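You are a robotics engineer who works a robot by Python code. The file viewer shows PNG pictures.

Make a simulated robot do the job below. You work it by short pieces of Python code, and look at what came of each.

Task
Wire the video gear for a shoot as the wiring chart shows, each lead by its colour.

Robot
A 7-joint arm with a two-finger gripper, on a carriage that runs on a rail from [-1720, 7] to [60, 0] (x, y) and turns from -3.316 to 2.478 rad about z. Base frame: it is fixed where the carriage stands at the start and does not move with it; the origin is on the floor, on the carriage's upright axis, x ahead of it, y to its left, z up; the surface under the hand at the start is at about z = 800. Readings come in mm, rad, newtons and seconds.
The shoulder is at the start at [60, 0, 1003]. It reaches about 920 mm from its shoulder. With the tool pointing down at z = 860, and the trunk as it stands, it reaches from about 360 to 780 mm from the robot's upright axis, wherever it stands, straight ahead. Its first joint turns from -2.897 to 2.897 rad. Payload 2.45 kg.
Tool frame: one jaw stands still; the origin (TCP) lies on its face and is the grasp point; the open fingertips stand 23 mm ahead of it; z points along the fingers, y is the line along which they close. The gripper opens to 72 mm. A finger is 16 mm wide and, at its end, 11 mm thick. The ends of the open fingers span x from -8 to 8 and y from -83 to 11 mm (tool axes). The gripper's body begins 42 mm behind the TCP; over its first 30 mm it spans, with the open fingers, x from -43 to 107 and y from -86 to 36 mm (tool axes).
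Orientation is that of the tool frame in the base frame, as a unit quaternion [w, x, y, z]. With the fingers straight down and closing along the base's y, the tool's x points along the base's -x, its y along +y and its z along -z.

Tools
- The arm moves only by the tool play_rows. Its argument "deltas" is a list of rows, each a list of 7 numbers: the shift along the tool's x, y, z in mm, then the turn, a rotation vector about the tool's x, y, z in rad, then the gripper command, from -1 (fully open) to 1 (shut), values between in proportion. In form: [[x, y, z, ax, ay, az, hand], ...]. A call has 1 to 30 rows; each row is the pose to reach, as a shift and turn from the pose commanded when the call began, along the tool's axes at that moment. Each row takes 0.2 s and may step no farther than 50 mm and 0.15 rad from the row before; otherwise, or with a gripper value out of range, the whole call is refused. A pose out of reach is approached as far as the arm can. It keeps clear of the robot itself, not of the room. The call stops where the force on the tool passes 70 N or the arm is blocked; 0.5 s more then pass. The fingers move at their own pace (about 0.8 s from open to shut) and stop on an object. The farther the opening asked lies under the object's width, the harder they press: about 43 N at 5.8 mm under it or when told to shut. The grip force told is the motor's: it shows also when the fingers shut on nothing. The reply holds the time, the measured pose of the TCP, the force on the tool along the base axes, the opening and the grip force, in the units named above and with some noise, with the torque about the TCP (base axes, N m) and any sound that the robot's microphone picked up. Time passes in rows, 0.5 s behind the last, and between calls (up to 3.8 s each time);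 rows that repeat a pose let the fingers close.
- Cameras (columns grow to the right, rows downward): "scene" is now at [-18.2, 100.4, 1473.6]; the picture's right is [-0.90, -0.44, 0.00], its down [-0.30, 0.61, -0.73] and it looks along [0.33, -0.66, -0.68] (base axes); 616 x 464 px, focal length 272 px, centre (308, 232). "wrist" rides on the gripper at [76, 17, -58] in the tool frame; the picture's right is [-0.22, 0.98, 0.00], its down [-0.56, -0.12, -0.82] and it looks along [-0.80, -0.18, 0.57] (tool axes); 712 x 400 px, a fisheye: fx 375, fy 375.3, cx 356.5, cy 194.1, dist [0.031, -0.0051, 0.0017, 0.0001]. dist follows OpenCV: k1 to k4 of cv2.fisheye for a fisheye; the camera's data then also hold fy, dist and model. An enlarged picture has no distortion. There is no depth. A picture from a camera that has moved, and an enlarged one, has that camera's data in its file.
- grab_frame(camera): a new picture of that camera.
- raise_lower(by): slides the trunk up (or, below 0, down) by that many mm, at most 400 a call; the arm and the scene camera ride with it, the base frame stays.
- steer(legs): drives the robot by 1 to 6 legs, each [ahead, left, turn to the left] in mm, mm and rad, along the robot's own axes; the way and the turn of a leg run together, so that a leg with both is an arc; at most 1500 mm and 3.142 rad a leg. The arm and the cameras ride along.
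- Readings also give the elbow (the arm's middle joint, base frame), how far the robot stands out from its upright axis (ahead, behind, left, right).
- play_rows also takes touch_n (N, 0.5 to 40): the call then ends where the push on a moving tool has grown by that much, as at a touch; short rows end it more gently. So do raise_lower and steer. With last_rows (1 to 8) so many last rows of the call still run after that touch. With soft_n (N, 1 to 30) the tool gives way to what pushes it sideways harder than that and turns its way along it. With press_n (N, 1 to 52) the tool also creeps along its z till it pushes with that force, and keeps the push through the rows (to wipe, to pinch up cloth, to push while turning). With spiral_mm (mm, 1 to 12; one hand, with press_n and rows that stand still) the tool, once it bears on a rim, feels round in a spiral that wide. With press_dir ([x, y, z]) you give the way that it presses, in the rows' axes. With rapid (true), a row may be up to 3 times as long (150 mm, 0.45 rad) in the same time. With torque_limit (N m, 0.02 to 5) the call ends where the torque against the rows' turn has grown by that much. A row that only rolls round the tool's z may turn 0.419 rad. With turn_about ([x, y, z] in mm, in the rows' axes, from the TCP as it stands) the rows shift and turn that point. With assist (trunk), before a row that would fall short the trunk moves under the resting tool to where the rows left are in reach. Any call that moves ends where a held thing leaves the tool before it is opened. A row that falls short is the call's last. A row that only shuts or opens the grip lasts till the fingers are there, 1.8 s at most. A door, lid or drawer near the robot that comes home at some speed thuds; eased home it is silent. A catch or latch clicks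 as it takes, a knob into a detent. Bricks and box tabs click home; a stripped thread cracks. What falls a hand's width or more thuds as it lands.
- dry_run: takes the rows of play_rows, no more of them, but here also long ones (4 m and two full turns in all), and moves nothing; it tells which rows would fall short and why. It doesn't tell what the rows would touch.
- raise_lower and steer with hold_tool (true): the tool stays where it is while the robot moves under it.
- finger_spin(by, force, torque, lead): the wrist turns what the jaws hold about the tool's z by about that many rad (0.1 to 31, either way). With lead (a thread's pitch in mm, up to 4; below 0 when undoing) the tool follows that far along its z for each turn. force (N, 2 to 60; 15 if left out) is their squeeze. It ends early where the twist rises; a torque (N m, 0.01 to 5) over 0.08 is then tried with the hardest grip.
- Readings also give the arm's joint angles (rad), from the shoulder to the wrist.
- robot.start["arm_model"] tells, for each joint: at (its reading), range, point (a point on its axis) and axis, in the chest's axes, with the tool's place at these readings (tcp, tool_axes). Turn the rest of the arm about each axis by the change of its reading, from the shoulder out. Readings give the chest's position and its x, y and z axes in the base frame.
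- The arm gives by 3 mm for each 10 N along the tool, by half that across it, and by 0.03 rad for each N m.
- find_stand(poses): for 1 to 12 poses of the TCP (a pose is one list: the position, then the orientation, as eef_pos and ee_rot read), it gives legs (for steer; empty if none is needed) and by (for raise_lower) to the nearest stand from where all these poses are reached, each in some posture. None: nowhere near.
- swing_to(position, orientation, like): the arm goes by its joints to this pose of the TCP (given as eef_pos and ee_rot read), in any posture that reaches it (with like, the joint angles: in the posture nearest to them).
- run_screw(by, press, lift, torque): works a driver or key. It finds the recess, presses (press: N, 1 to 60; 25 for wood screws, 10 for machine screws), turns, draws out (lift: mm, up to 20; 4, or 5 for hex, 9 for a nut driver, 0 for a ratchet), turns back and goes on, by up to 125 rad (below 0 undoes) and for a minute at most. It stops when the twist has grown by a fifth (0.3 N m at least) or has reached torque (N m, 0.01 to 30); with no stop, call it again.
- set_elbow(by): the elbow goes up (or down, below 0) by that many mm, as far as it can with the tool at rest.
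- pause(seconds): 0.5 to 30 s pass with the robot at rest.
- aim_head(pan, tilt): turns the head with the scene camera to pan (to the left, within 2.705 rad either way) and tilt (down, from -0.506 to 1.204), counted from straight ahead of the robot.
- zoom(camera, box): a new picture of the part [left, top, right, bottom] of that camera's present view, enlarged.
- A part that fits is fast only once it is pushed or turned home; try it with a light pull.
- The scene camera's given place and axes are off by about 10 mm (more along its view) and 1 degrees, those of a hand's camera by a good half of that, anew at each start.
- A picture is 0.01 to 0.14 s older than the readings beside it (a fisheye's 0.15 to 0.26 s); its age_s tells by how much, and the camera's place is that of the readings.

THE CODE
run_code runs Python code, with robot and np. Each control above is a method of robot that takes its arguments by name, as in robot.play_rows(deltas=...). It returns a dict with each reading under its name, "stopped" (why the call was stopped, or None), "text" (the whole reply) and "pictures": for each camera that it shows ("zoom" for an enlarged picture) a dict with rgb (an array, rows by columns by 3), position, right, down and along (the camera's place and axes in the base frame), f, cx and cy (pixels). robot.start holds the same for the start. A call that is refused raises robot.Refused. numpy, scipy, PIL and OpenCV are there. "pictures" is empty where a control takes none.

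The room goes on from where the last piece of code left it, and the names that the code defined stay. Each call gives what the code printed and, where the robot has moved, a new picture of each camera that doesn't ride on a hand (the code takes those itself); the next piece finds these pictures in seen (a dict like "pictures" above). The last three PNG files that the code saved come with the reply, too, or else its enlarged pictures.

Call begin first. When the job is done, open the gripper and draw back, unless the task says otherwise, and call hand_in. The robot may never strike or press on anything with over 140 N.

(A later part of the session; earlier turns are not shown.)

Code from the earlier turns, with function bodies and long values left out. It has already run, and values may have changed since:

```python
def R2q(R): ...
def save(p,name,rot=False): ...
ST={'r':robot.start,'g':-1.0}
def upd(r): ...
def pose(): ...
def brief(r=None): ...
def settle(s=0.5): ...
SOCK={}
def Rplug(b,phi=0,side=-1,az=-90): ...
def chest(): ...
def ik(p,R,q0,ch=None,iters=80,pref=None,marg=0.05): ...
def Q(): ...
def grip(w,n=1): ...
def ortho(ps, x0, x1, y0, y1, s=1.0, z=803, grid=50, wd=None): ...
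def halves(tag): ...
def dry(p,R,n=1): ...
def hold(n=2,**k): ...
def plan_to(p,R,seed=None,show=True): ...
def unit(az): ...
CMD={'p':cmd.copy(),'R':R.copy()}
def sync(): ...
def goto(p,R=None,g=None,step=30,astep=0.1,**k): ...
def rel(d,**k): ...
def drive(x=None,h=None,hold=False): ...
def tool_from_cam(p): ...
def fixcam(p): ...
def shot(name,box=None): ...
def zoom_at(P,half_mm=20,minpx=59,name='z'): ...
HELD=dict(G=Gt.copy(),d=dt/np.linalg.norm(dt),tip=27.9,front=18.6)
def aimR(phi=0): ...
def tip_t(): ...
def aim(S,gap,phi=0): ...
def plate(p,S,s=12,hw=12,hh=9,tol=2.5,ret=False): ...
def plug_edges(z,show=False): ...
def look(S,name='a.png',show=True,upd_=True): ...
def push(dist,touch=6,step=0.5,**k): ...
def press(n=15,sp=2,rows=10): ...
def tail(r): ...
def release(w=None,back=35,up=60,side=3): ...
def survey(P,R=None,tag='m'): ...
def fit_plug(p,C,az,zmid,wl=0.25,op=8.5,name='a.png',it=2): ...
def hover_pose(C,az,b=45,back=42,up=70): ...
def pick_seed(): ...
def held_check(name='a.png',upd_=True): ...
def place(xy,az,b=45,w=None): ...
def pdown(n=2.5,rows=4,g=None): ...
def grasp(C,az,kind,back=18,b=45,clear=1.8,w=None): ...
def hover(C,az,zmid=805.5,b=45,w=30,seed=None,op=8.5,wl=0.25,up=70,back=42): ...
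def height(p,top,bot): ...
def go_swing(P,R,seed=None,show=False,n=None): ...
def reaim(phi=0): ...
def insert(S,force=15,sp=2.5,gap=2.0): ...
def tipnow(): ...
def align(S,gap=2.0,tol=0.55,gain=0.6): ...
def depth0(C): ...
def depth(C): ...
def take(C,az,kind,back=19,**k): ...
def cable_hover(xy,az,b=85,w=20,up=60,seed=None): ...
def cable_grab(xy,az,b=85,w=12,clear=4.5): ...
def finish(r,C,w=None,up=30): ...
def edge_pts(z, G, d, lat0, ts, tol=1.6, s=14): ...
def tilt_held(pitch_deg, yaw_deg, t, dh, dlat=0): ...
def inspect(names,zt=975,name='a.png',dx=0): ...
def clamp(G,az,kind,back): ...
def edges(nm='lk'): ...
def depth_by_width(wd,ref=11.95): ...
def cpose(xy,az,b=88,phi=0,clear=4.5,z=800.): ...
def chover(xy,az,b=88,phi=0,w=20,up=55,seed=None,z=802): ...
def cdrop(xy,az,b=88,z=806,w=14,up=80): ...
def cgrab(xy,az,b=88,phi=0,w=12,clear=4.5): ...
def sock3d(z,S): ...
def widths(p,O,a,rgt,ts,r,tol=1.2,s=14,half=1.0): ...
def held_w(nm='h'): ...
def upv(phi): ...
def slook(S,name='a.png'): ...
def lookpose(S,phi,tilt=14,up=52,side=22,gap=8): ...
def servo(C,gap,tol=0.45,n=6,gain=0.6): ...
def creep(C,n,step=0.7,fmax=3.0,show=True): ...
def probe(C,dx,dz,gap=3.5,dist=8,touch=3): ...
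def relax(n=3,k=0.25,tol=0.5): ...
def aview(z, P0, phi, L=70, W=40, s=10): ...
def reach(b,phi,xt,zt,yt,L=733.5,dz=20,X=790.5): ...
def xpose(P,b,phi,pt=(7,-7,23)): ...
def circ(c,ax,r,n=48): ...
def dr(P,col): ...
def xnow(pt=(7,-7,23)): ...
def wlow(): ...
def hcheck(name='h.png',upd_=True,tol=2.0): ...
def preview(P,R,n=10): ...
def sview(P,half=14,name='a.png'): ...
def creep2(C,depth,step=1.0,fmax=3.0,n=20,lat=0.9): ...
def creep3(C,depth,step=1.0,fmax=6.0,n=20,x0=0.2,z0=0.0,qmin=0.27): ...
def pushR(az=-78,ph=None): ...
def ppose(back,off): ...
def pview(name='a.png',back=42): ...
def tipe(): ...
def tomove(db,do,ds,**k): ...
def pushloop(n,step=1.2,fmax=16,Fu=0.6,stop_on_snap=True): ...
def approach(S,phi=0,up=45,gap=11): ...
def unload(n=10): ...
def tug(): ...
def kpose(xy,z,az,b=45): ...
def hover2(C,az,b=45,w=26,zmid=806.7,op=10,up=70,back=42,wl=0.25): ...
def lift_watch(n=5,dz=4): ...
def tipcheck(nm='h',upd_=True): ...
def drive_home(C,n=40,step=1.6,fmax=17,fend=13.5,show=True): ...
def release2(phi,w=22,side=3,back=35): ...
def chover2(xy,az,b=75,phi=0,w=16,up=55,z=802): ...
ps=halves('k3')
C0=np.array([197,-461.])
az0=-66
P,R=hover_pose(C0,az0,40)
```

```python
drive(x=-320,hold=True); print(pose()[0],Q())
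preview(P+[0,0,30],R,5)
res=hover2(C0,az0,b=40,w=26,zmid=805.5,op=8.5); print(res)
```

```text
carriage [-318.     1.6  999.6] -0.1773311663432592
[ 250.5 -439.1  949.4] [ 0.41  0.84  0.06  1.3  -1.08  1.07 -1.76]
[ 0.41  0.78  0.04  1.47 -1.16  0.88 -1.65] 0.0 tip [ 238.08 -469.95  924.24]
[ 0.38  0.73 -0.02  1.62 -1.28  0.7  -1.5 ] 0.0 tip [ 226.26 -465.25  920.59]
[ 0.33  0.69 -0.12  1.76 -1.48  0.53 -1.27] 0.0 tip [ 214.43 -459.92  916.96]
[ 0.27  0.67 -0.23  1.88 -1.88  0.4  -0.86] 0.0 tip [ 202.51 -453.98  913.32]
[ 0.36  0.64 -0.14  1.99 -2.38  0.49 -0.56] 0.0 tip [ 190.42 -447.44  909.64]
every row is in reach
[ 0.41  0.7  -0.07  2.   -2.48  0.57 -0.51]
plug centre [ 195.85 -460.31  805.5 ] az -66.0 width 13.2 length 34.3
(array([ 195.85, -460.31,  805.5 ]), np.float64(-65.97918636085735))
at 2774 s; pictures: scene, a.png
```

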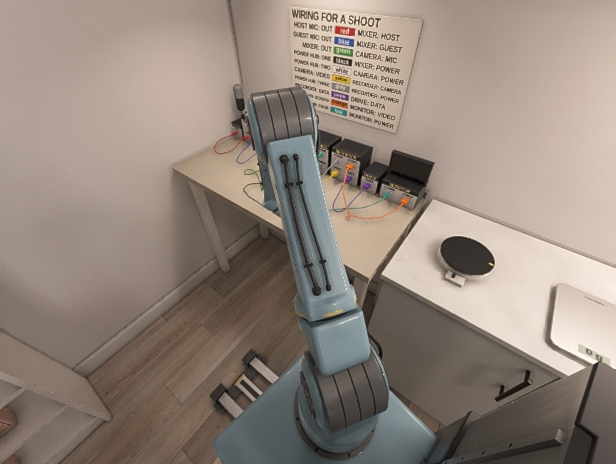

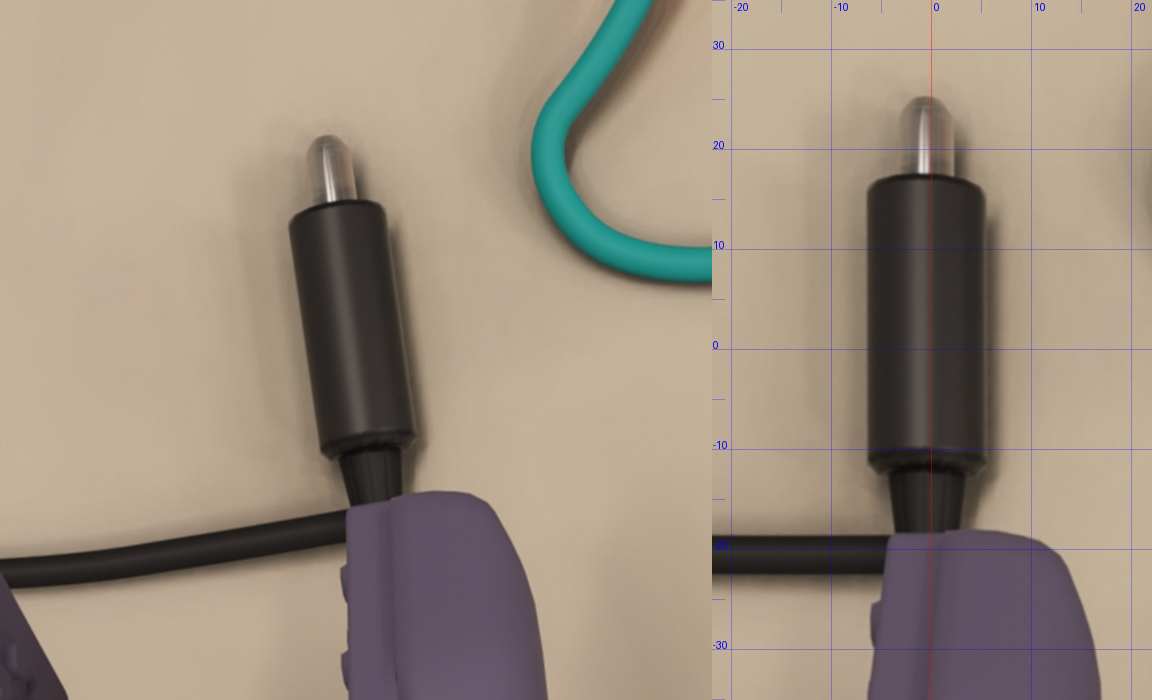

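```python
C,az=res; C=C+unit(az)*2.6+unit(az+90)*0.5
z=take(C,az,'barrel',b=40); edges('h'); print(HELD,Q())
```

```text
err at 15 up [ 0.67 -0.91 -0.31]
stopped in row 15: the force on the tool changed by as much as was asked; the commanded pose now lies on the row's line, as far along as the tool got corner [ 188.06 -462.37  799.77] aim [ 188.71 -461.99  800.  ] F [0.6, -0.7, 0.1]
pressed [ 188.11 -462.36  799.73] [1.2, -0.2, 2.3] [-0.09, 0.15, 2.39]
t 2783.4 pos [183.4, -450.6, 820.6] q [0.23, 0.76, -0.493, 0.355] F [0.8, 0.2, 3.9] M [-0.03, -0.02, -0.01] w 10.0 42.9 stop None
corner [ 188.51 -462.01  799.7 ]
held [-3.15 -5.5  17.89] [0.64 0.   0.77]
plug lat 0.23 width 11.94 front -1.52 w 10.0 F [0.3, -0.3, 0.5]
h L [-5.99 -5.99 -6.   -6.   -6.01] slope 0.003 R [5.98 5.98 5.97] slope 0.004
{'G': array([-4.39, -5.27, 16.42]), 'd': array([0.64, 0.  , 0.77]), 'front': 19, 'tip': 28.3, 'r': 6.0, 'kind': 'barrel'} [ 0.45  0.78 -0.08  1.87 -2.46  0.51 -0.54]
at 2787 s; pictures: scene, h.png
```

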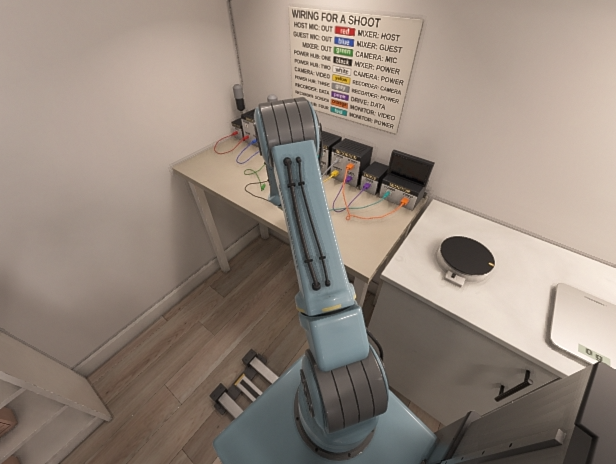

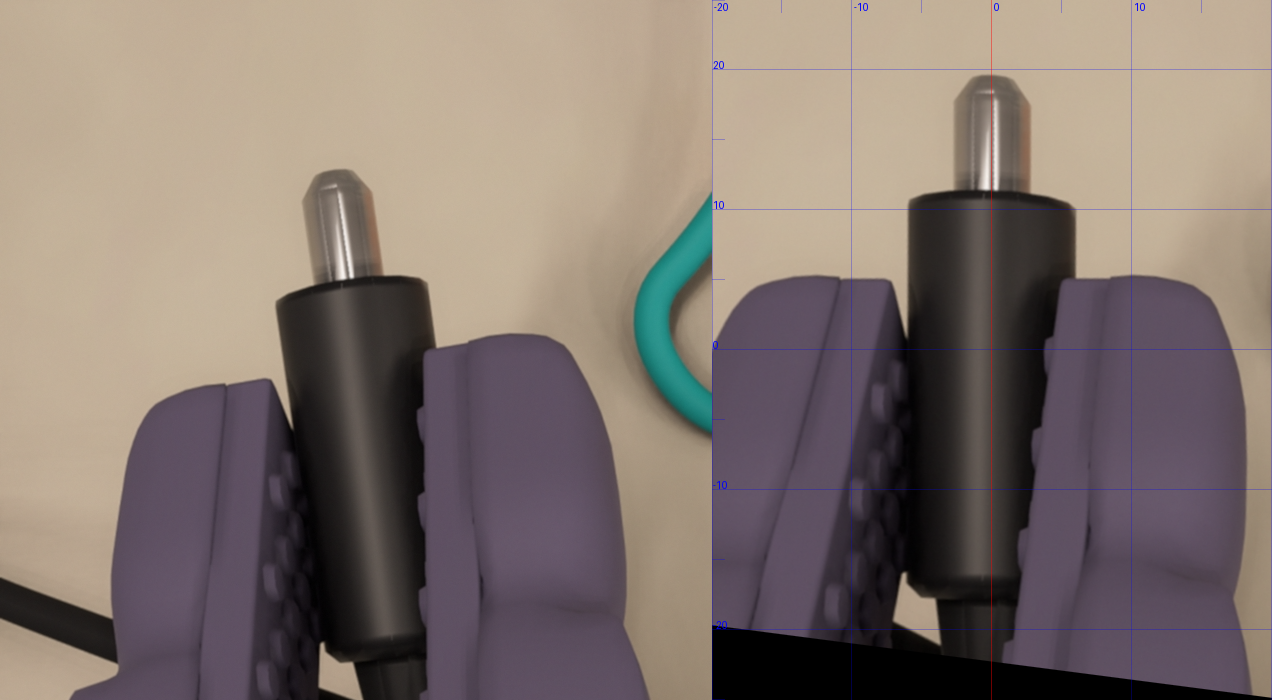

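```python
R=CMD['R']; P=np.array([215,-480,1010.]); preview(P,R,4)
r=goto(P,R,step=12,touch_n=4); brief(r)
drive(x=-120); print(pose()[0],Q(),ST['r']['gripper_width'],hold(3)['mean force'])
p=shot('w1'); save(p,'b.png')
```

```text
[ 0.4   0.74 -0.15  1.83 -2.31  0.4  -0.62] 0.0 tip [ 212.9  -490.77  895.84]
[ 0.32  0.7  -0.27  1.78 -2.1   0.28 -0.74] 0.0 tip [ 220.38 -498.05  929.27]
[ 0.14  0.72 -0.56  1.72 -1.65  0.06 -1.  ] 0.0 tip [ 227.86 -505.34  962.7 ]
[ 0.34  0.64 -0.26  1.65 -1.31  0.26 -1.57] 0.0 tip [ 235.34 -512.63  996.13]
t 2793.1 pos [216.2, -479.1, 1009.0] q [0.23, 0.76, -0.494, 0.354] F [0.2, -0.1, 0.1] M [0.02, -0.02, -0.02] w 10.0 42.7 stop None
carriage [-123.3    0.5  998.9] -0.17174104907383797
[ 413.3 -477.8 1008.8] [ 0.32  0.64 -0.29  1.65 -1.27  0.25 -1.6 ] 10.0 [0.16, -0.01, -0.48]
at 2796 s; pictures: scene, b.png
```

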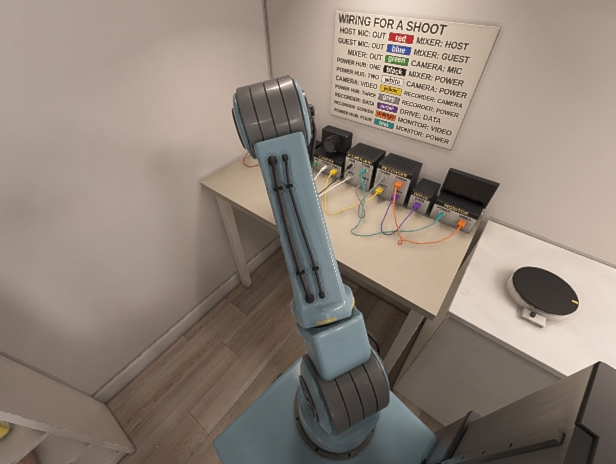

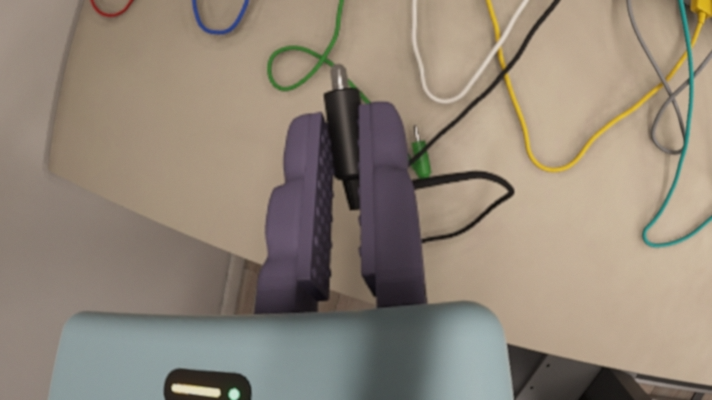

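```python
drive(x=20); print(pose()[0],Q(),hold(3)['mean force'])
drive(x=58,hold=True); drive(h=-0.75,hold=True); print(pose()[0],Q(),ST['r']['gripper_width'],hold(3)['mean force'])
r=upd(robot.aim_head(pan=-0.1,tilt=0.72))
p=shot('w1'); save(p,'b.png')
z=robot.zoom(camera='scene',box=[280,150,460,285])['pictures']['zoom']; save(z,'a.png')
```

```text
carriage [ 18.4   1.4 999.4] -0.1731717859271596
[ 555.3 -479.2 1009.3] [ 0.32  0.64 -0.29  1.65 -1.27  0.25 -1.6 ] [-0.27, -0.05, -0.23]
carriage [ 56.4   0.5 998.5] -0.1731717859271596
carriage [ 56.7   0.5 998.5] -0.7523716197941098
[ 552.1 -479.2 1010.3] [-0.39  0.59 -0.43  1.79 -1.51  0.19 -1.27] 10.0 [0.11, -0.06, -0.23]
at 2809 s; pictures: scene, b.png, a.png
```

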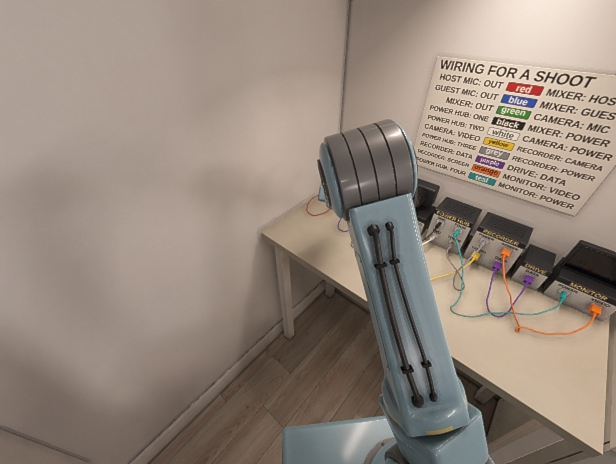

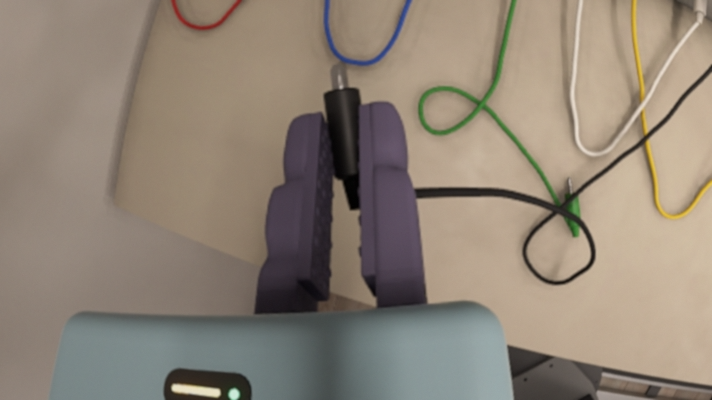

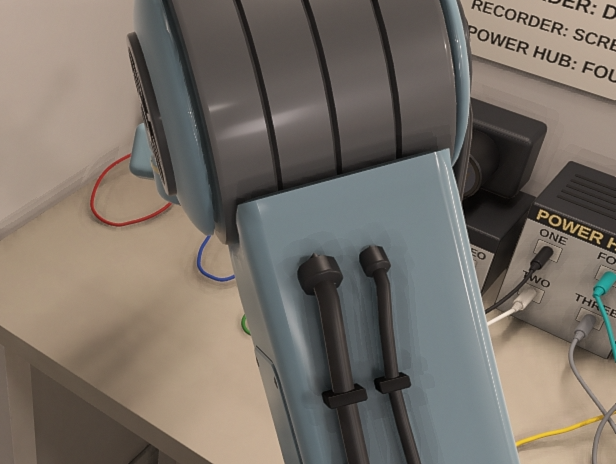

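```python
R=CMD['R']; P=np.array([600,-450,1130.]); preview(P,R,4)
r=goto(P,R,step=10,touch_n=2.5); brief(r); settle()
p=shot('w1'); save(p,'b.png'); print(hold(3)['mean force'],Q())
```

```text
[-0.31  0.53 -0.28  1.74 -1.29  0.31 -1.61] 0.0 tip [ 584.49 -504.48 1026.35]
[-0.26  0.49 -0.18  1.68 -1.18  0.42 -1.81] 0.0 tip [ 596.46 -497.18 1056.28]
[-0.23  0.47 -0.1   1.62 -1.1   0.53 -1.96] 0.0 tip [ 608.44 -489.88 1086.2 ]
[-0.22  0.46 -0.05  1.54 -1.05  0.63 -2.09] 0.0 tip [ 620.41 -482.58 1116.13]
t 2814.3 pos [600.2, -449.0, 1129.4] q [0.231, 0.761, -0.491, 0.355] F [-0.1, -0.2, -0.1] M [-0.02, 0.0, 0.0] w 10.0 43.1 stop None
[0.02, -0.02, -0.12] [-0.22  0.46 -0.04  1.54 -1.06  0.63 -2.07]
at 2816 s; pictures: scene, b.png
```

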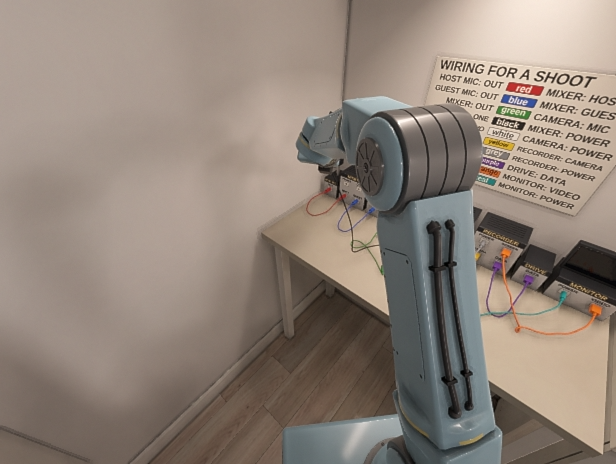

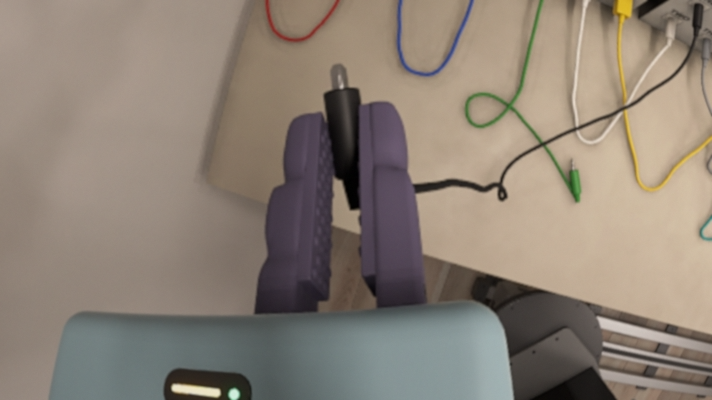

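```python
phi=58; S=SOCK['mix_pow']+[1.5,-1.8,0]
Pm,Rm=aim(S,120,phi); Pm=Pm+np.array([-70,0,90])
print(Pm); preview(Pm,Rm,8)
q=Q()
q,e1,e2=ik(Pm,Rm,np.array([0.03,0.7,0,1.5,-1.8,0.5,-0.6])); print(q,e1)
for gap,up in ((38,45),(11,0),(-9,0)):
    P1,R1=aim(S,gap,phi); q,e1,e2=ik(P1+upv(phi)*up,R1,q); print(gap,q,e1)
```

```text
[ 627.79 -559.93  987.9 ]
[-0.22  0.49 -0.09  1.57 -1.08  0.5  -1.85] 0.0 tip [ 623.92 -496.12 1099.02]
[-0.26  0.52 -0.18  1.59 -1.13  0.36 -1.59] 0.0 tip [ 627.2  -510.66 1083.04]
[-0.34  0.58 -0.35  1.6  -1.2   0.19 -1.26] 0.0 tip [ 630.25 -525.22 1067.  ]
[-0.55  0.7  -0.73  1.61 -1.17 -0.09 -0.86] 0.0 tip [ 633.07 -539.79 1050.87]
[-0.63  0.83 -0.92  1.61 -0.87 -0.29 -0.8 ] 0.0 tip [ 635.67 -554.37 1034.64]
[-0.63  0.92 -0.98  1.6  -0.63 -0.39 -0.77] 0.0 tip [ 638.08 -568.94 1018.26]
[-0.61  0.99 -1.01  1.59 -0.44 -0.47 -0.74] 0.0 tip [ 640.3  -583.49 1001.72]
[-0.59  1.06 -1.01  1.56 -0.27 -0.52 -0.69] 0.0 tip [ 642.37 -598.    985.  ]
[ 0.16  0.82  0.31  1.56 -2.72  0.66  0.31] 8.035221356133182e-05
38 [ 0.17  1.09  0.28  1.17 -2.7   0.5   0.28] 0.021884174823323648
11 [ 0.08  1.26  0.16  0.83 -2.39  0.33  0.14] 0.00011974757090106007
-9 [ 0.06  1.32  0.06  0.69 -2.15  0.22  0.03] 0.004076400806306693
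at 2816 s; pictures: none, as the robot has not moved
```

```python
for ph in (46,52,58,64):
  for dz in (-50,0,50,100):
    out=[]
    for gap in (11,-9):
        P1,R1=aim(S,gap,ph); q,e1,e2=ik(P1-[0,0,dz],R1,np.array([0.03,1.1,0,0.8,-1.9,0.35,-0.3])); out.append((q,round(e1,1)))
    print(ph,dz,out[0][0],out[0][1],out[1][0],out[1][1])
```

```text
46 -50 [ 0.07  1.21  0.19  0.72 -1.45  0.39 -1.01] 0.0 [ 0.1   1.3   0.32  0.54 -1.34  0.45 -1.3 ] 0.1
46 0 [ 0.04  1.27  0.09  0.73 -1.56  0.32 -0.78] 0.0 [ 0.09  1.36  0.25  0.55 -1.41  0.38 -1.12] 0.0
46 50 [-0.01  1.36 -0.06  0.7  -1.6   0.25 -0.56] 0.0 [ 0.07  1.45  0.18  0.5  -1.45  0.34 -1.01] 0.0
46 100 [-0.01  1.46 -0.06  0.62 -1.7   0.26 -0.45] 0.0 [ 0.05  1.59  0.19  0.32 -1.34  0.34 -1.12] 0.0
52 -50 [ 0.04  1.19  0.07  0.79 -1.66  0.27 -0.56] 0.0 [ 0.09  1.26  0.21  0.63 -1.46  0.31 -0.92] 0.0
52 0 [ 0.    1.26 -0.04  0.79 -1.91  0.22 -0.18] 0.0 [ 0.06  1.33  0.07  0.63 -1.57  0.24 -0.64] 0.0
52 50 [ 0.02  1.35 -0.    0.75 -2.14  0.27 -0.  ] 0.0 [ 0.02  1.42 -0.05  0.58 -1.67  0.19 -0.42] 0.0
52 100 [ 0.02  1.45  0.01  0.67 -2.24  0.28  0.07] 0.0 [ 0.03  1.55 -0.05  0.45 -1.64  0.2  -0.44] 0.0
58 -50 [ 0.05  1.18  0.07  0.84 -2.16  0.26  0.02] 0.0 [ 0.06  1.24  0.05  0.7  -1.79  0.19 -0.31] 0.0
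58 0 [ 0.07  1.26  0.12  0.83 -2.4   0.31  0.19] 0.0 [ 0.06  1.32  0.06  0.69 -2.15  0.22  0.03] 0.0
58 50 [ 0.07  1.35  0.14  0.79 -2.53  0.36  0.28] 0.0 [ 0.07  1.41  0.08  0.63 -2.32  0.25  0.16] 0.0
58 100 [ 0.07  1.46  0.16  0.71 -2.61  0.38  0.32] 0.0 [ 0.06  1.54  0.08  0.51 -2.34  0.24  0.18] 0.0
64 -50 [ 0.11  1.19  0.21  0.88 -2.54  0.35  0.31] 0.0 [ 0.11  1.25  0.17  0.75 -2.38  0.26  0.21] 0.0
64 0 [ 0.12  1.27  0.24  0.86 -2.69  0.41  0.39] 0.0 [ 0.12  1.33  0.22  0.73 -2.58  0.31  0.33] 0.0
64 50 [ 0.12  1.37  0.26  0.82 -2.79  0.45  0.45] 0.0 [ 0.12  1.43  0.25  0.67 -2.69  0.35  0.4 ] 0.0
64 100 [ 0.07  1.47  0.13  0.73 -2.81  0.44  0.63] 2.3 [ 0.11  1.55  0.25  0.54 -2.74  0.34  0.43] 0.0
at 2816 s; pictures: none, as the robot has not moved
```

```python
phi=52
r=upd(robot.raise_lower(by=-48)); settle(); sync(); print(chest()[0],pose()[0])
Pm,Rm=aim(S,110,phi); Pm=Pm+np.array([-50,0,85])
q=plan_to(Pm,Rm,[0.03,0.7,0,1.5,-1.9,0.5,-0.5])
```

```text
[ 56.   -0.5 954.6] [ 600.7 -450.6 1079.8]
q0 [-0.22  0.46 -0.05  1.54 -1.07  0.62 -2.06] q [ 0.05  0.79  0.16  1.41 -2.29  0.46 -0.01] 0.02 0.0
    [ 599.78 -450.73 1081.27] [ 0.31 -0.7  -0.64] [ 0.27 -0.58  0.77]
    [ 607.48 -476.62 1069.53] [ 0.32 -0.75 -0.58] [ 0.1  -0.59  0.8 ]
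    [ 616.07 -500.11 1056.54] [ 0.34 -0.78 -0.53] [-0.07 -0.58  0.81]
    [ 625.03 -521.14 1041.78] [ 0.37 -0.8  -0.48] [-0.23 -0.58  0.78]
    [ 633.77 -539.71 1024.91] [ 0.41 -0.8  -0.44] [-0.38 -0.59  0.71]
    [ 641.68 -555.92 1005.78] [ 0.46 -0.79 -0.41] [-0.51 -0.61  0.61]
    [ 648.18 -569.91  984.42] [ 0.51 -0.77 -0.4 ] [-0.6  -0.64  0.47]
at 2817 s; pictures: scene
```

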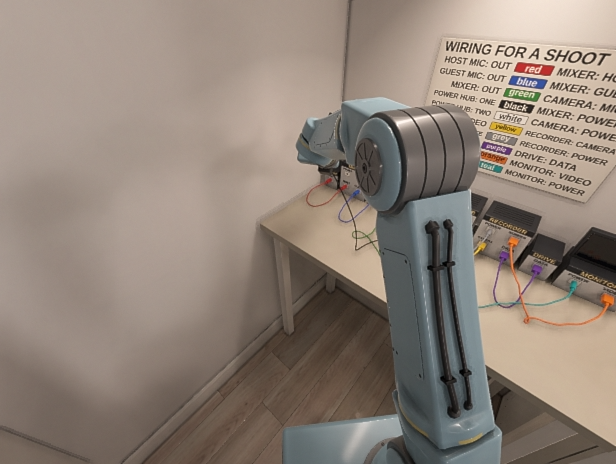

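```python
go_swing(Pm,Rm,[0.03,0.7,0,1.5,-1.9,0.5,-0.5]); settle(); sync()
p=shot('w1'); save(p,'b.png'); print(hold(3)['mean force'],ST['r']['gripper_width'])
P1,R1=aim(S,38,phi); preview(P1+upv(phi)*25,R1,4); P2,_=aim(S,-10,phi); print(dry(P2,R1,8)[:300])
```

```text
q [ 0.06  0.79  0.18  1.4  -2.28  0.45 -0.03]
[-0.03, -0.06, -0.1] 10.0
[ 0.06  0.85  0.17  1.33 -2.27  0.44 -0.03] 0.0 tip [ 670.71 -625.66  962.77]
[ 0.07  0.92  0.16  1.25 -2.26  0.41 -0.05] 0.0 tip [ 678.03 -643.77  945.31]
[ 0.07  0.99  0.15  1.15 -2.22  0.38 -0.08] 0.0 tip [ 685.35 -661.89  927.85]
[ 0.06  1.06  0.12  1.05 -2.14  0.34 -0.13] 0.0 tip [ 692.67 -680.    910.39]
every row is in reach
at 2824 s; pictures: scene, b.png
```

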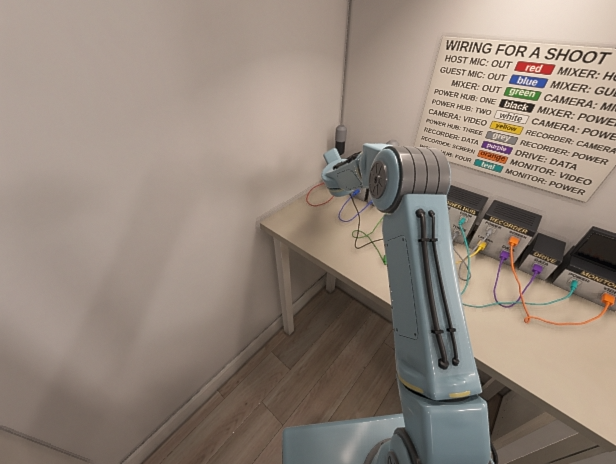

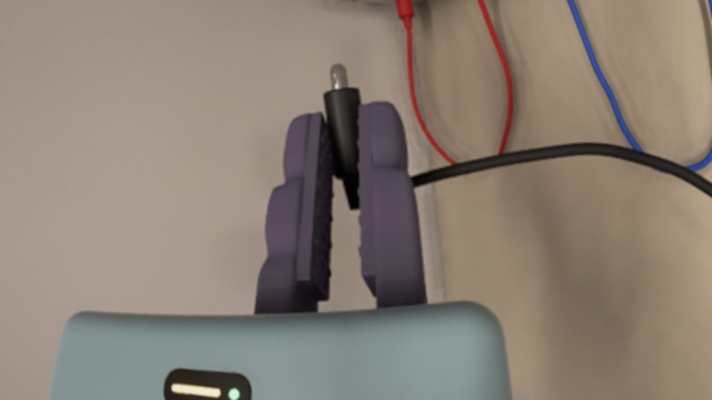

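```python
e,C=approach(S,phi,up=25,gap=11)
```

```text
[ 0.05  1.2   0.1   0.79 -1.69  0.29 -0.56]
plug lat -0.09 width 11.88 front 0.37 | socket-S [ 1.78 -1.46 -0.44] [23.81 17.86  0.35] | tip-socket [-2.87 10.87  0.51] axis [ -0.5  -99.99   0.15] F [0.2, 0.2, 0.1]
at 2831 s; pictures: scene, a.png
```

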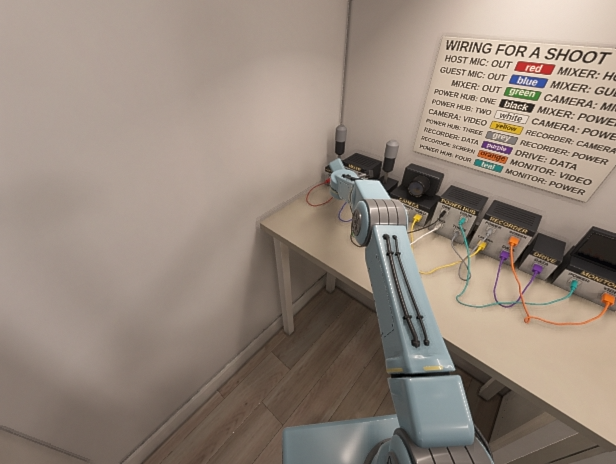

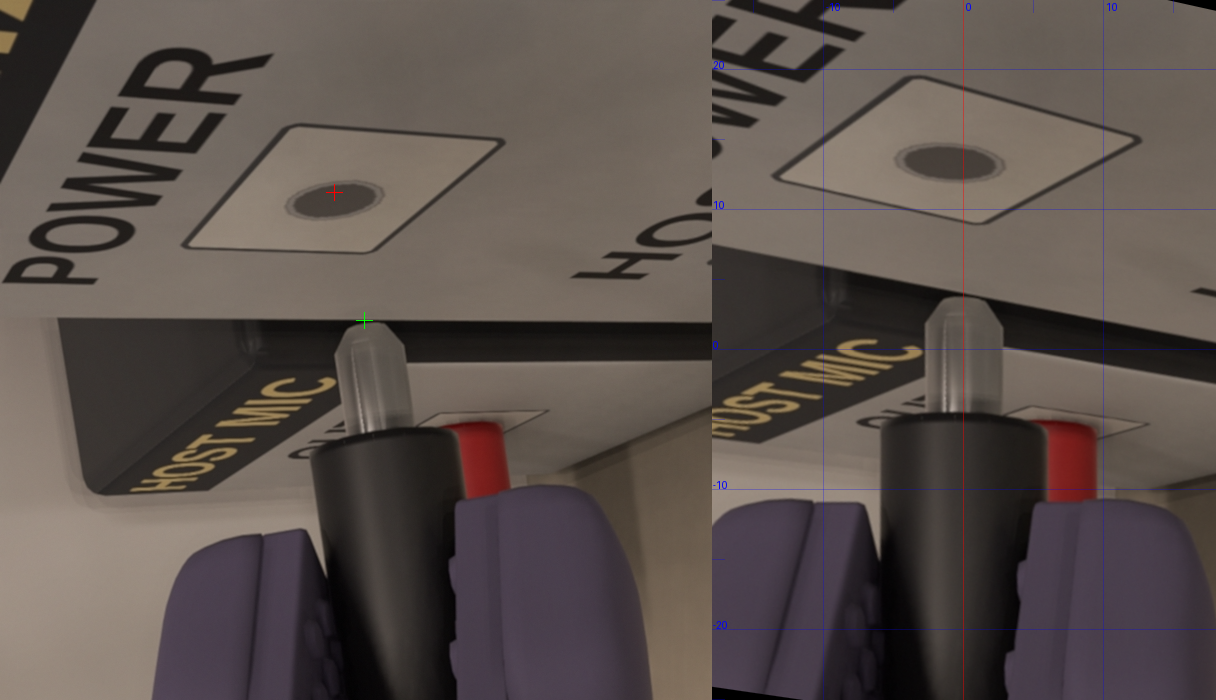

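```python
rel([0.6*2.6,-2.5,-0.2],step=2); e,C2=look(S)
SM=(C+C2)/2+np.array([-0.4,0.3,0.3]); print(SM)
e=servo(SM,3.0)
```

```text
plug lat -0.02 width 11.86 front 0.55 | socket-S [ 0.8  -1.07 -0.43] [23.74 17.87  0.34] | tip-socket [-1.68  8.19  0.85] axis [  -0.54 -100.     -0.05] F [-0.3, 0.3, -0.9]
[ 713.26 -718.97  894.86]
   e [-1.69  8.17  0.54]
   e [-0.12  4.48  0.32]
at 2834 s; pictures: scene, a.png
```

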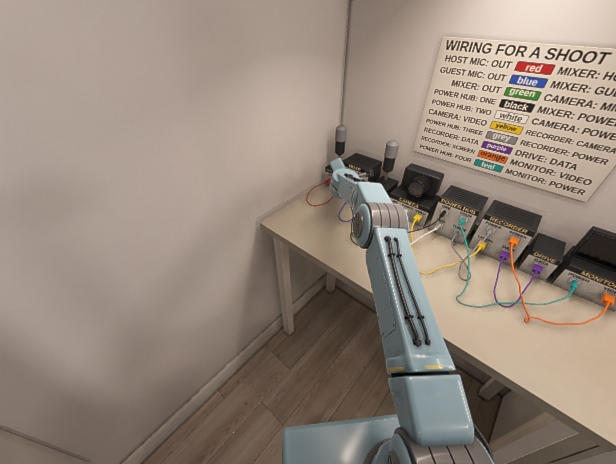

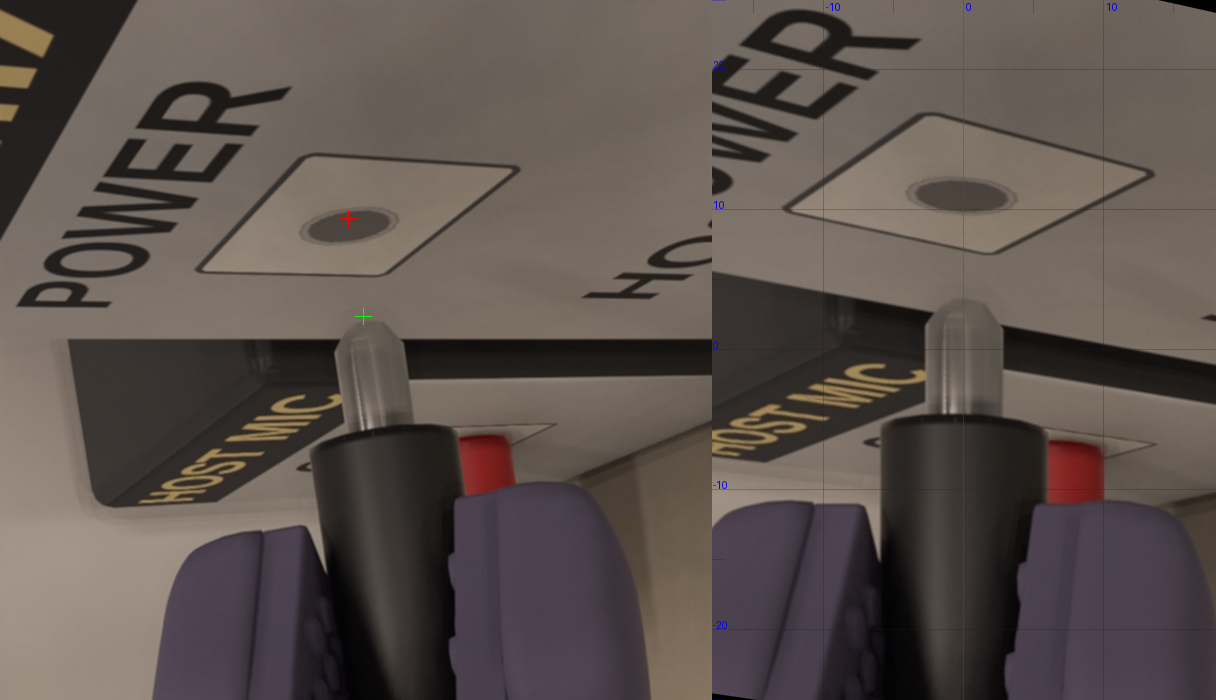

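```python
e,f=creep3(SM,4,1.2,2.5,10,x0=0,z0=0)
z=zoom_at(SM+[0,10,0],26,name='in'); save(z,'a.png')
```

```text
e [-0.25  3.38 -0.25] F [ 0.12 -0.09 -0.3 ] [ 0.16  0.71 -1.59  0.3  -0.72]  
e [-0.11  2.66  0.15] F [ 0.08 -0.09 -0.34] [ 0.16  0.71 -1.59  0.3  -0.74]  
e [0.27 1.12 0.31] F [0.11 0.31 0.02] [ 0.17  0.7  -1.57  0.31 -0.76]  
e [-0.61  0.31 -0.59] F [-0.06  0.37 -0.04] [ 0.18  0.69 -1.57  0.31 -0.78]  
e [-0.2   0.12 -0.32] F [-1.84  2.67  0.6 ] [ 0.19  0.68 -1.55  0.32 -0.8 ]
at 2843 s; pictures: scene, a.png
```

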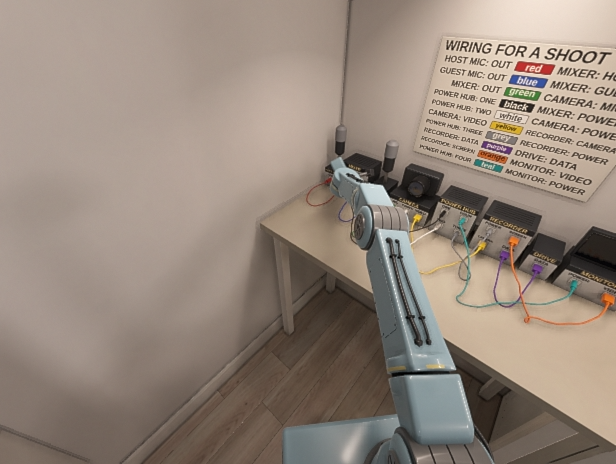

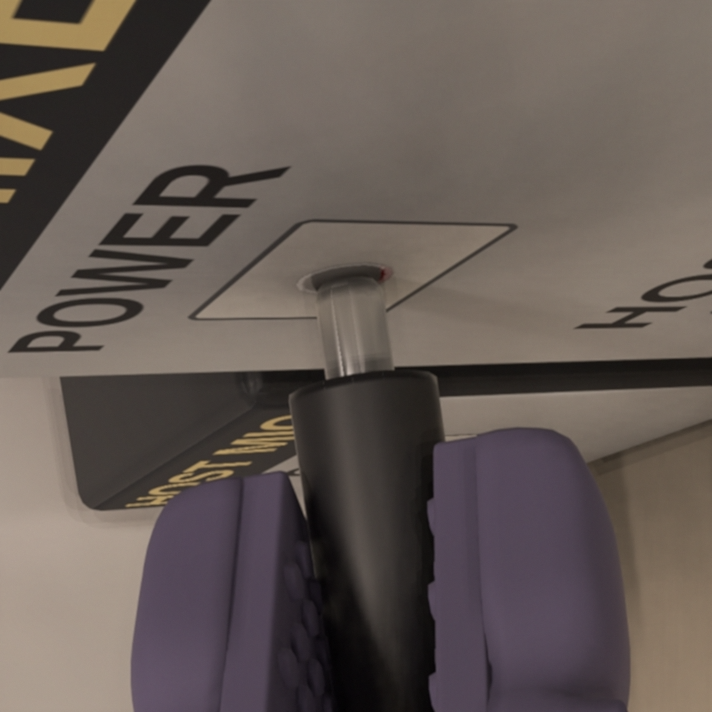

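```python
e,st=probe(SM,-1.5,0.6,gap=4,dist=9,touch=3)
z=zoom_at(SM+[0,10,0],26,name='in'); save(z,'a.png')
```

```text
probe -1.5 0.6 -> [-2.   -0.79  1.3 ] F [0.22, 0.35, -0.37] touch
at 2849 s; pictures: scene, a.png
```

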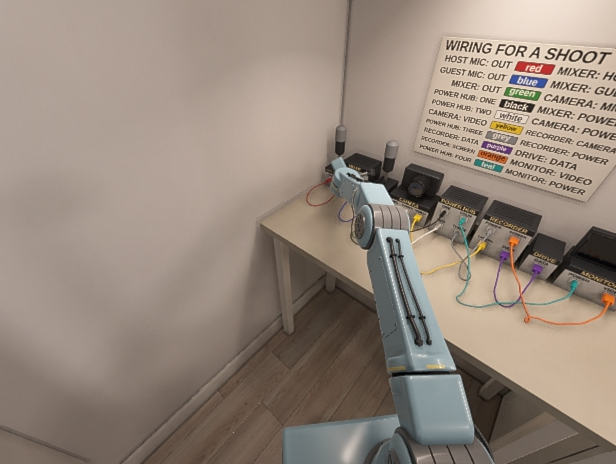

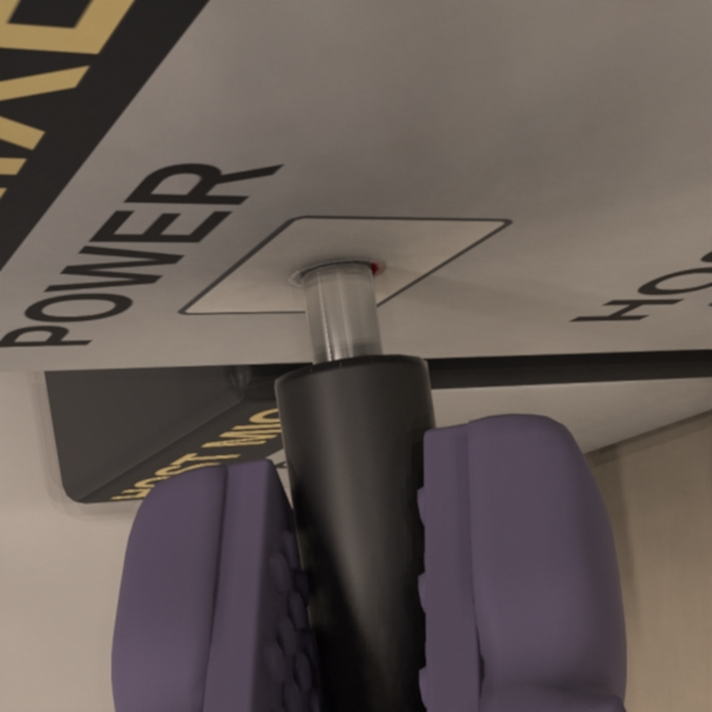

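```python
sn=drive_home(SM,n=24,step=1.3,fmax=16,fend=12)
z=zoom_at(SM+[0,10,0],26,name='in'); save(z,'a.png'); print(tipnow()-SM)
```

```text
-0.3 [ 1.73  1.38 -0.24]   | -0.7 [ 0.77  3.04 -1.7 ]   | -2.1 [-3.88  6.5  -0.27]   | -2.2 [-1.24  5.64 -0.49]   | -3.7 [-2.25  8.27 -0.06]   | -4.0 [-1.63  9.62 -0.37]   | -5.3 [-0.62 11.63 -0.13]   | -6.2 [ 1.82  8.9  -0.59]   | -8.4 [ 0.13  8.85 -0.53] snap  | -8.6 [-1.29 10.91 -0.41]   | -8.7 [-0.37 12.39 -0.2 ]   | 
snap True [ 0.11  1.28  0.26  0.61 -1.48  0.33 -0.96]
[-2.28 -9.06  0.87]
at 2863 s; pictures: scene, a.png
```

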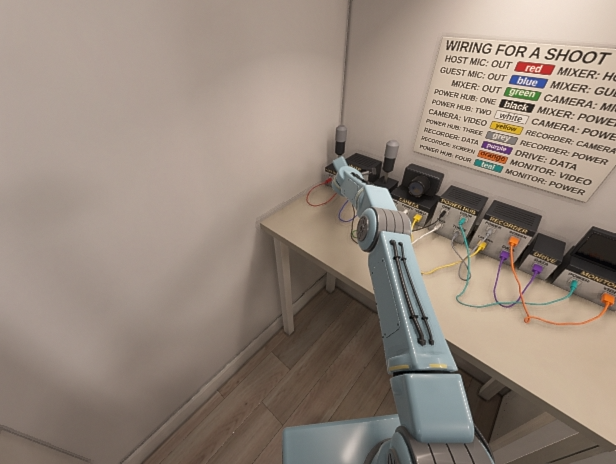

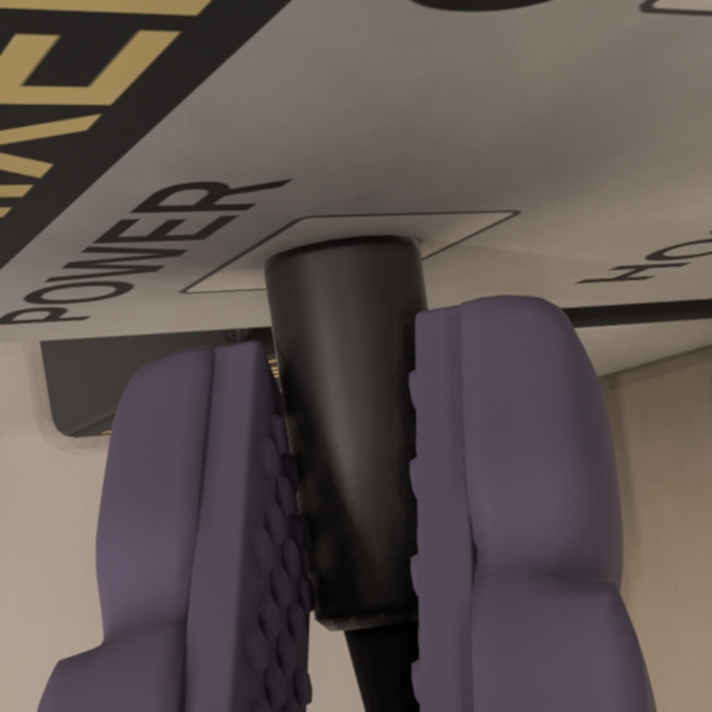

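```python
unload(); ok=tug(); print(ok)
if ok:
    release2(phi); r=rel([-15,45,55],touch_n=4); brief(r)
settle(); p=shot('w1'); save(p,'b.png'); print(Q())
```

```text
unloaded [0.92 0.76 0.03]
pull -4.2 N, gave -0.41 mm
True
t 2878.6 pos [673.6, -669.6, 916.2] q [0.01, -0.444, 0.708, -0.549] F [0.0, 0.4, 0.0] M [-0.02, 0.02, 0.01] w 21.8 0.1 stop None
t 2882.0 pos [657.9, -625.4, 967.1] q [0.009, -0.443, 0.708, -0.55] F [-0.1, -0.7, -0.2] M [0.01, -0.01, 0.01] w 21.8 0.1 stop None
[ 0.05  0.92  0.09  1.18 -2.09  0.32 -0.13]
at 2883 s; pictures: scene, b.png
```

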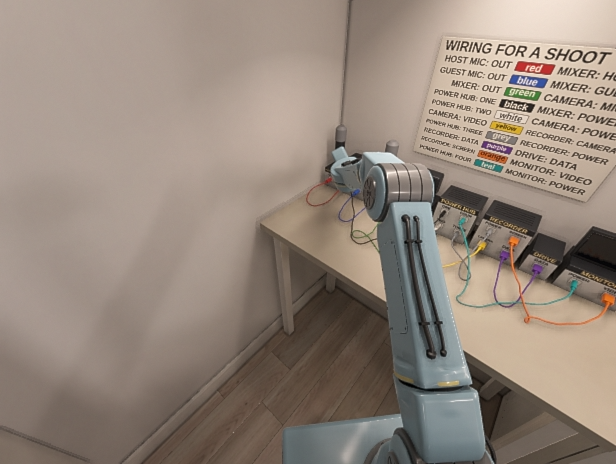

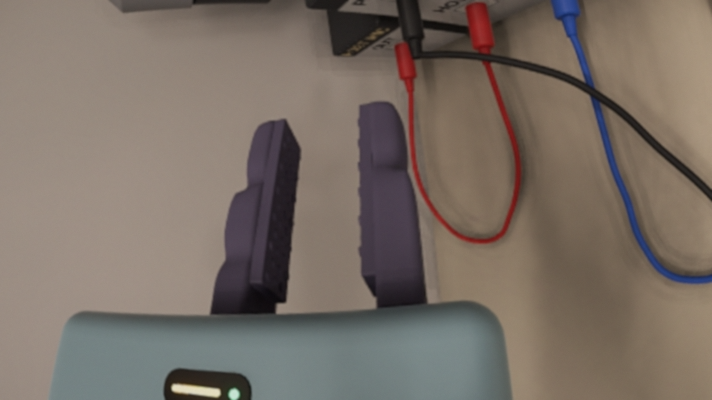

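```python
R0=CMD['R']; r=goto(CMD['p']+[-90,100,40],R0,step=15,touch_n=5); brief(r); print(Q())
P=np.array([490,-500,985.]); R=Rplug(48,0,-1,-75)
q=plan_to(P,R,[0.1,0.4,0,2.0,-1.0,0.3,-1.4])
```

```text
t 2888.5 pos [567.7, -526.5, 1011.2] q [0.011, -0.443, 0.708, -0.55] F [-0.1, 0.5, -0.3] M [-0.03, -0.01, 0.0] w 21.8 0.1 stop None
[ 0.19  0.58  0.28  1.76 -2.53  0.56  0.16]
q0 [ 0.19  0.58  0.28  1.76 -2.53  0.56  0.16] q [ 0.05  0.48  0.06  1.77 -1.18  0.51 -1.85] 0.0 0.0
    [ 566.48 -526.87 1010.45] [ 0.5  -0.77 -0.4 ] [-0.61 -0.64  0.47]
    [ 548.91 -529.61 1005.8 ] [ 0.42 -0.79 -0.45] [-0.52 -0.61  0.6 ]
    [ 532.49 -528.96 1000.84] [ 0.34 -0.79 -0.51] [-0.39 -0.61  0.68]
    [ 517.89 -525.19  995.9 ] [ 0.27 -0.77 -0.57] [-0.25 -0.63  0.73]
    [ 505.69 -518.74  991.35] [ 0.22 -0.74 -0.63] [-0.1  -0.66  0.74]
    [ 496.3  -510.14  987.58] [ 0.19 -0.7  -0.69] [ 0.05 -0.7   0.72]
    [ 490. -500.  985.] [ 0.17 -0.65 -0.74] [ 0.19 -0.72  0.67]
at 2889 s; pictures: scene
```

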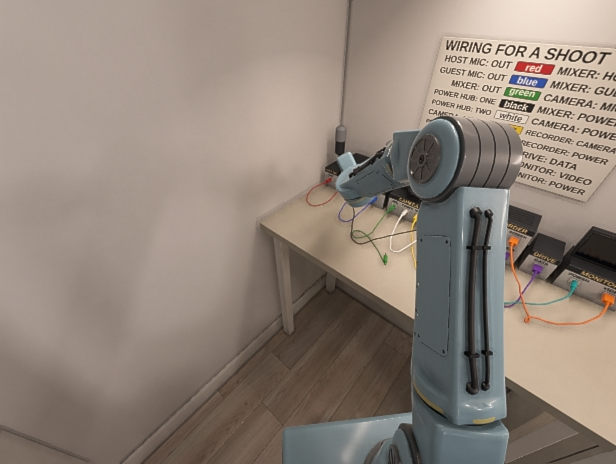

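```python
go_swing(P,R,[0.1,0.4,0,2.0,-1.0,0.3,-1.4]); grip(72); settle(); sync()
ps=halves('g2'); p=shot('w1'); save(p,'b.png')
save(ortho(ps,280,740,-720,-400,s=2.4),'a.png')
```

```text
q [ 0.06  0.48  0.07  1.78 -1.2   0.52 -1.83]
at 2895 s; pictures: scene, b.png, a.png
```

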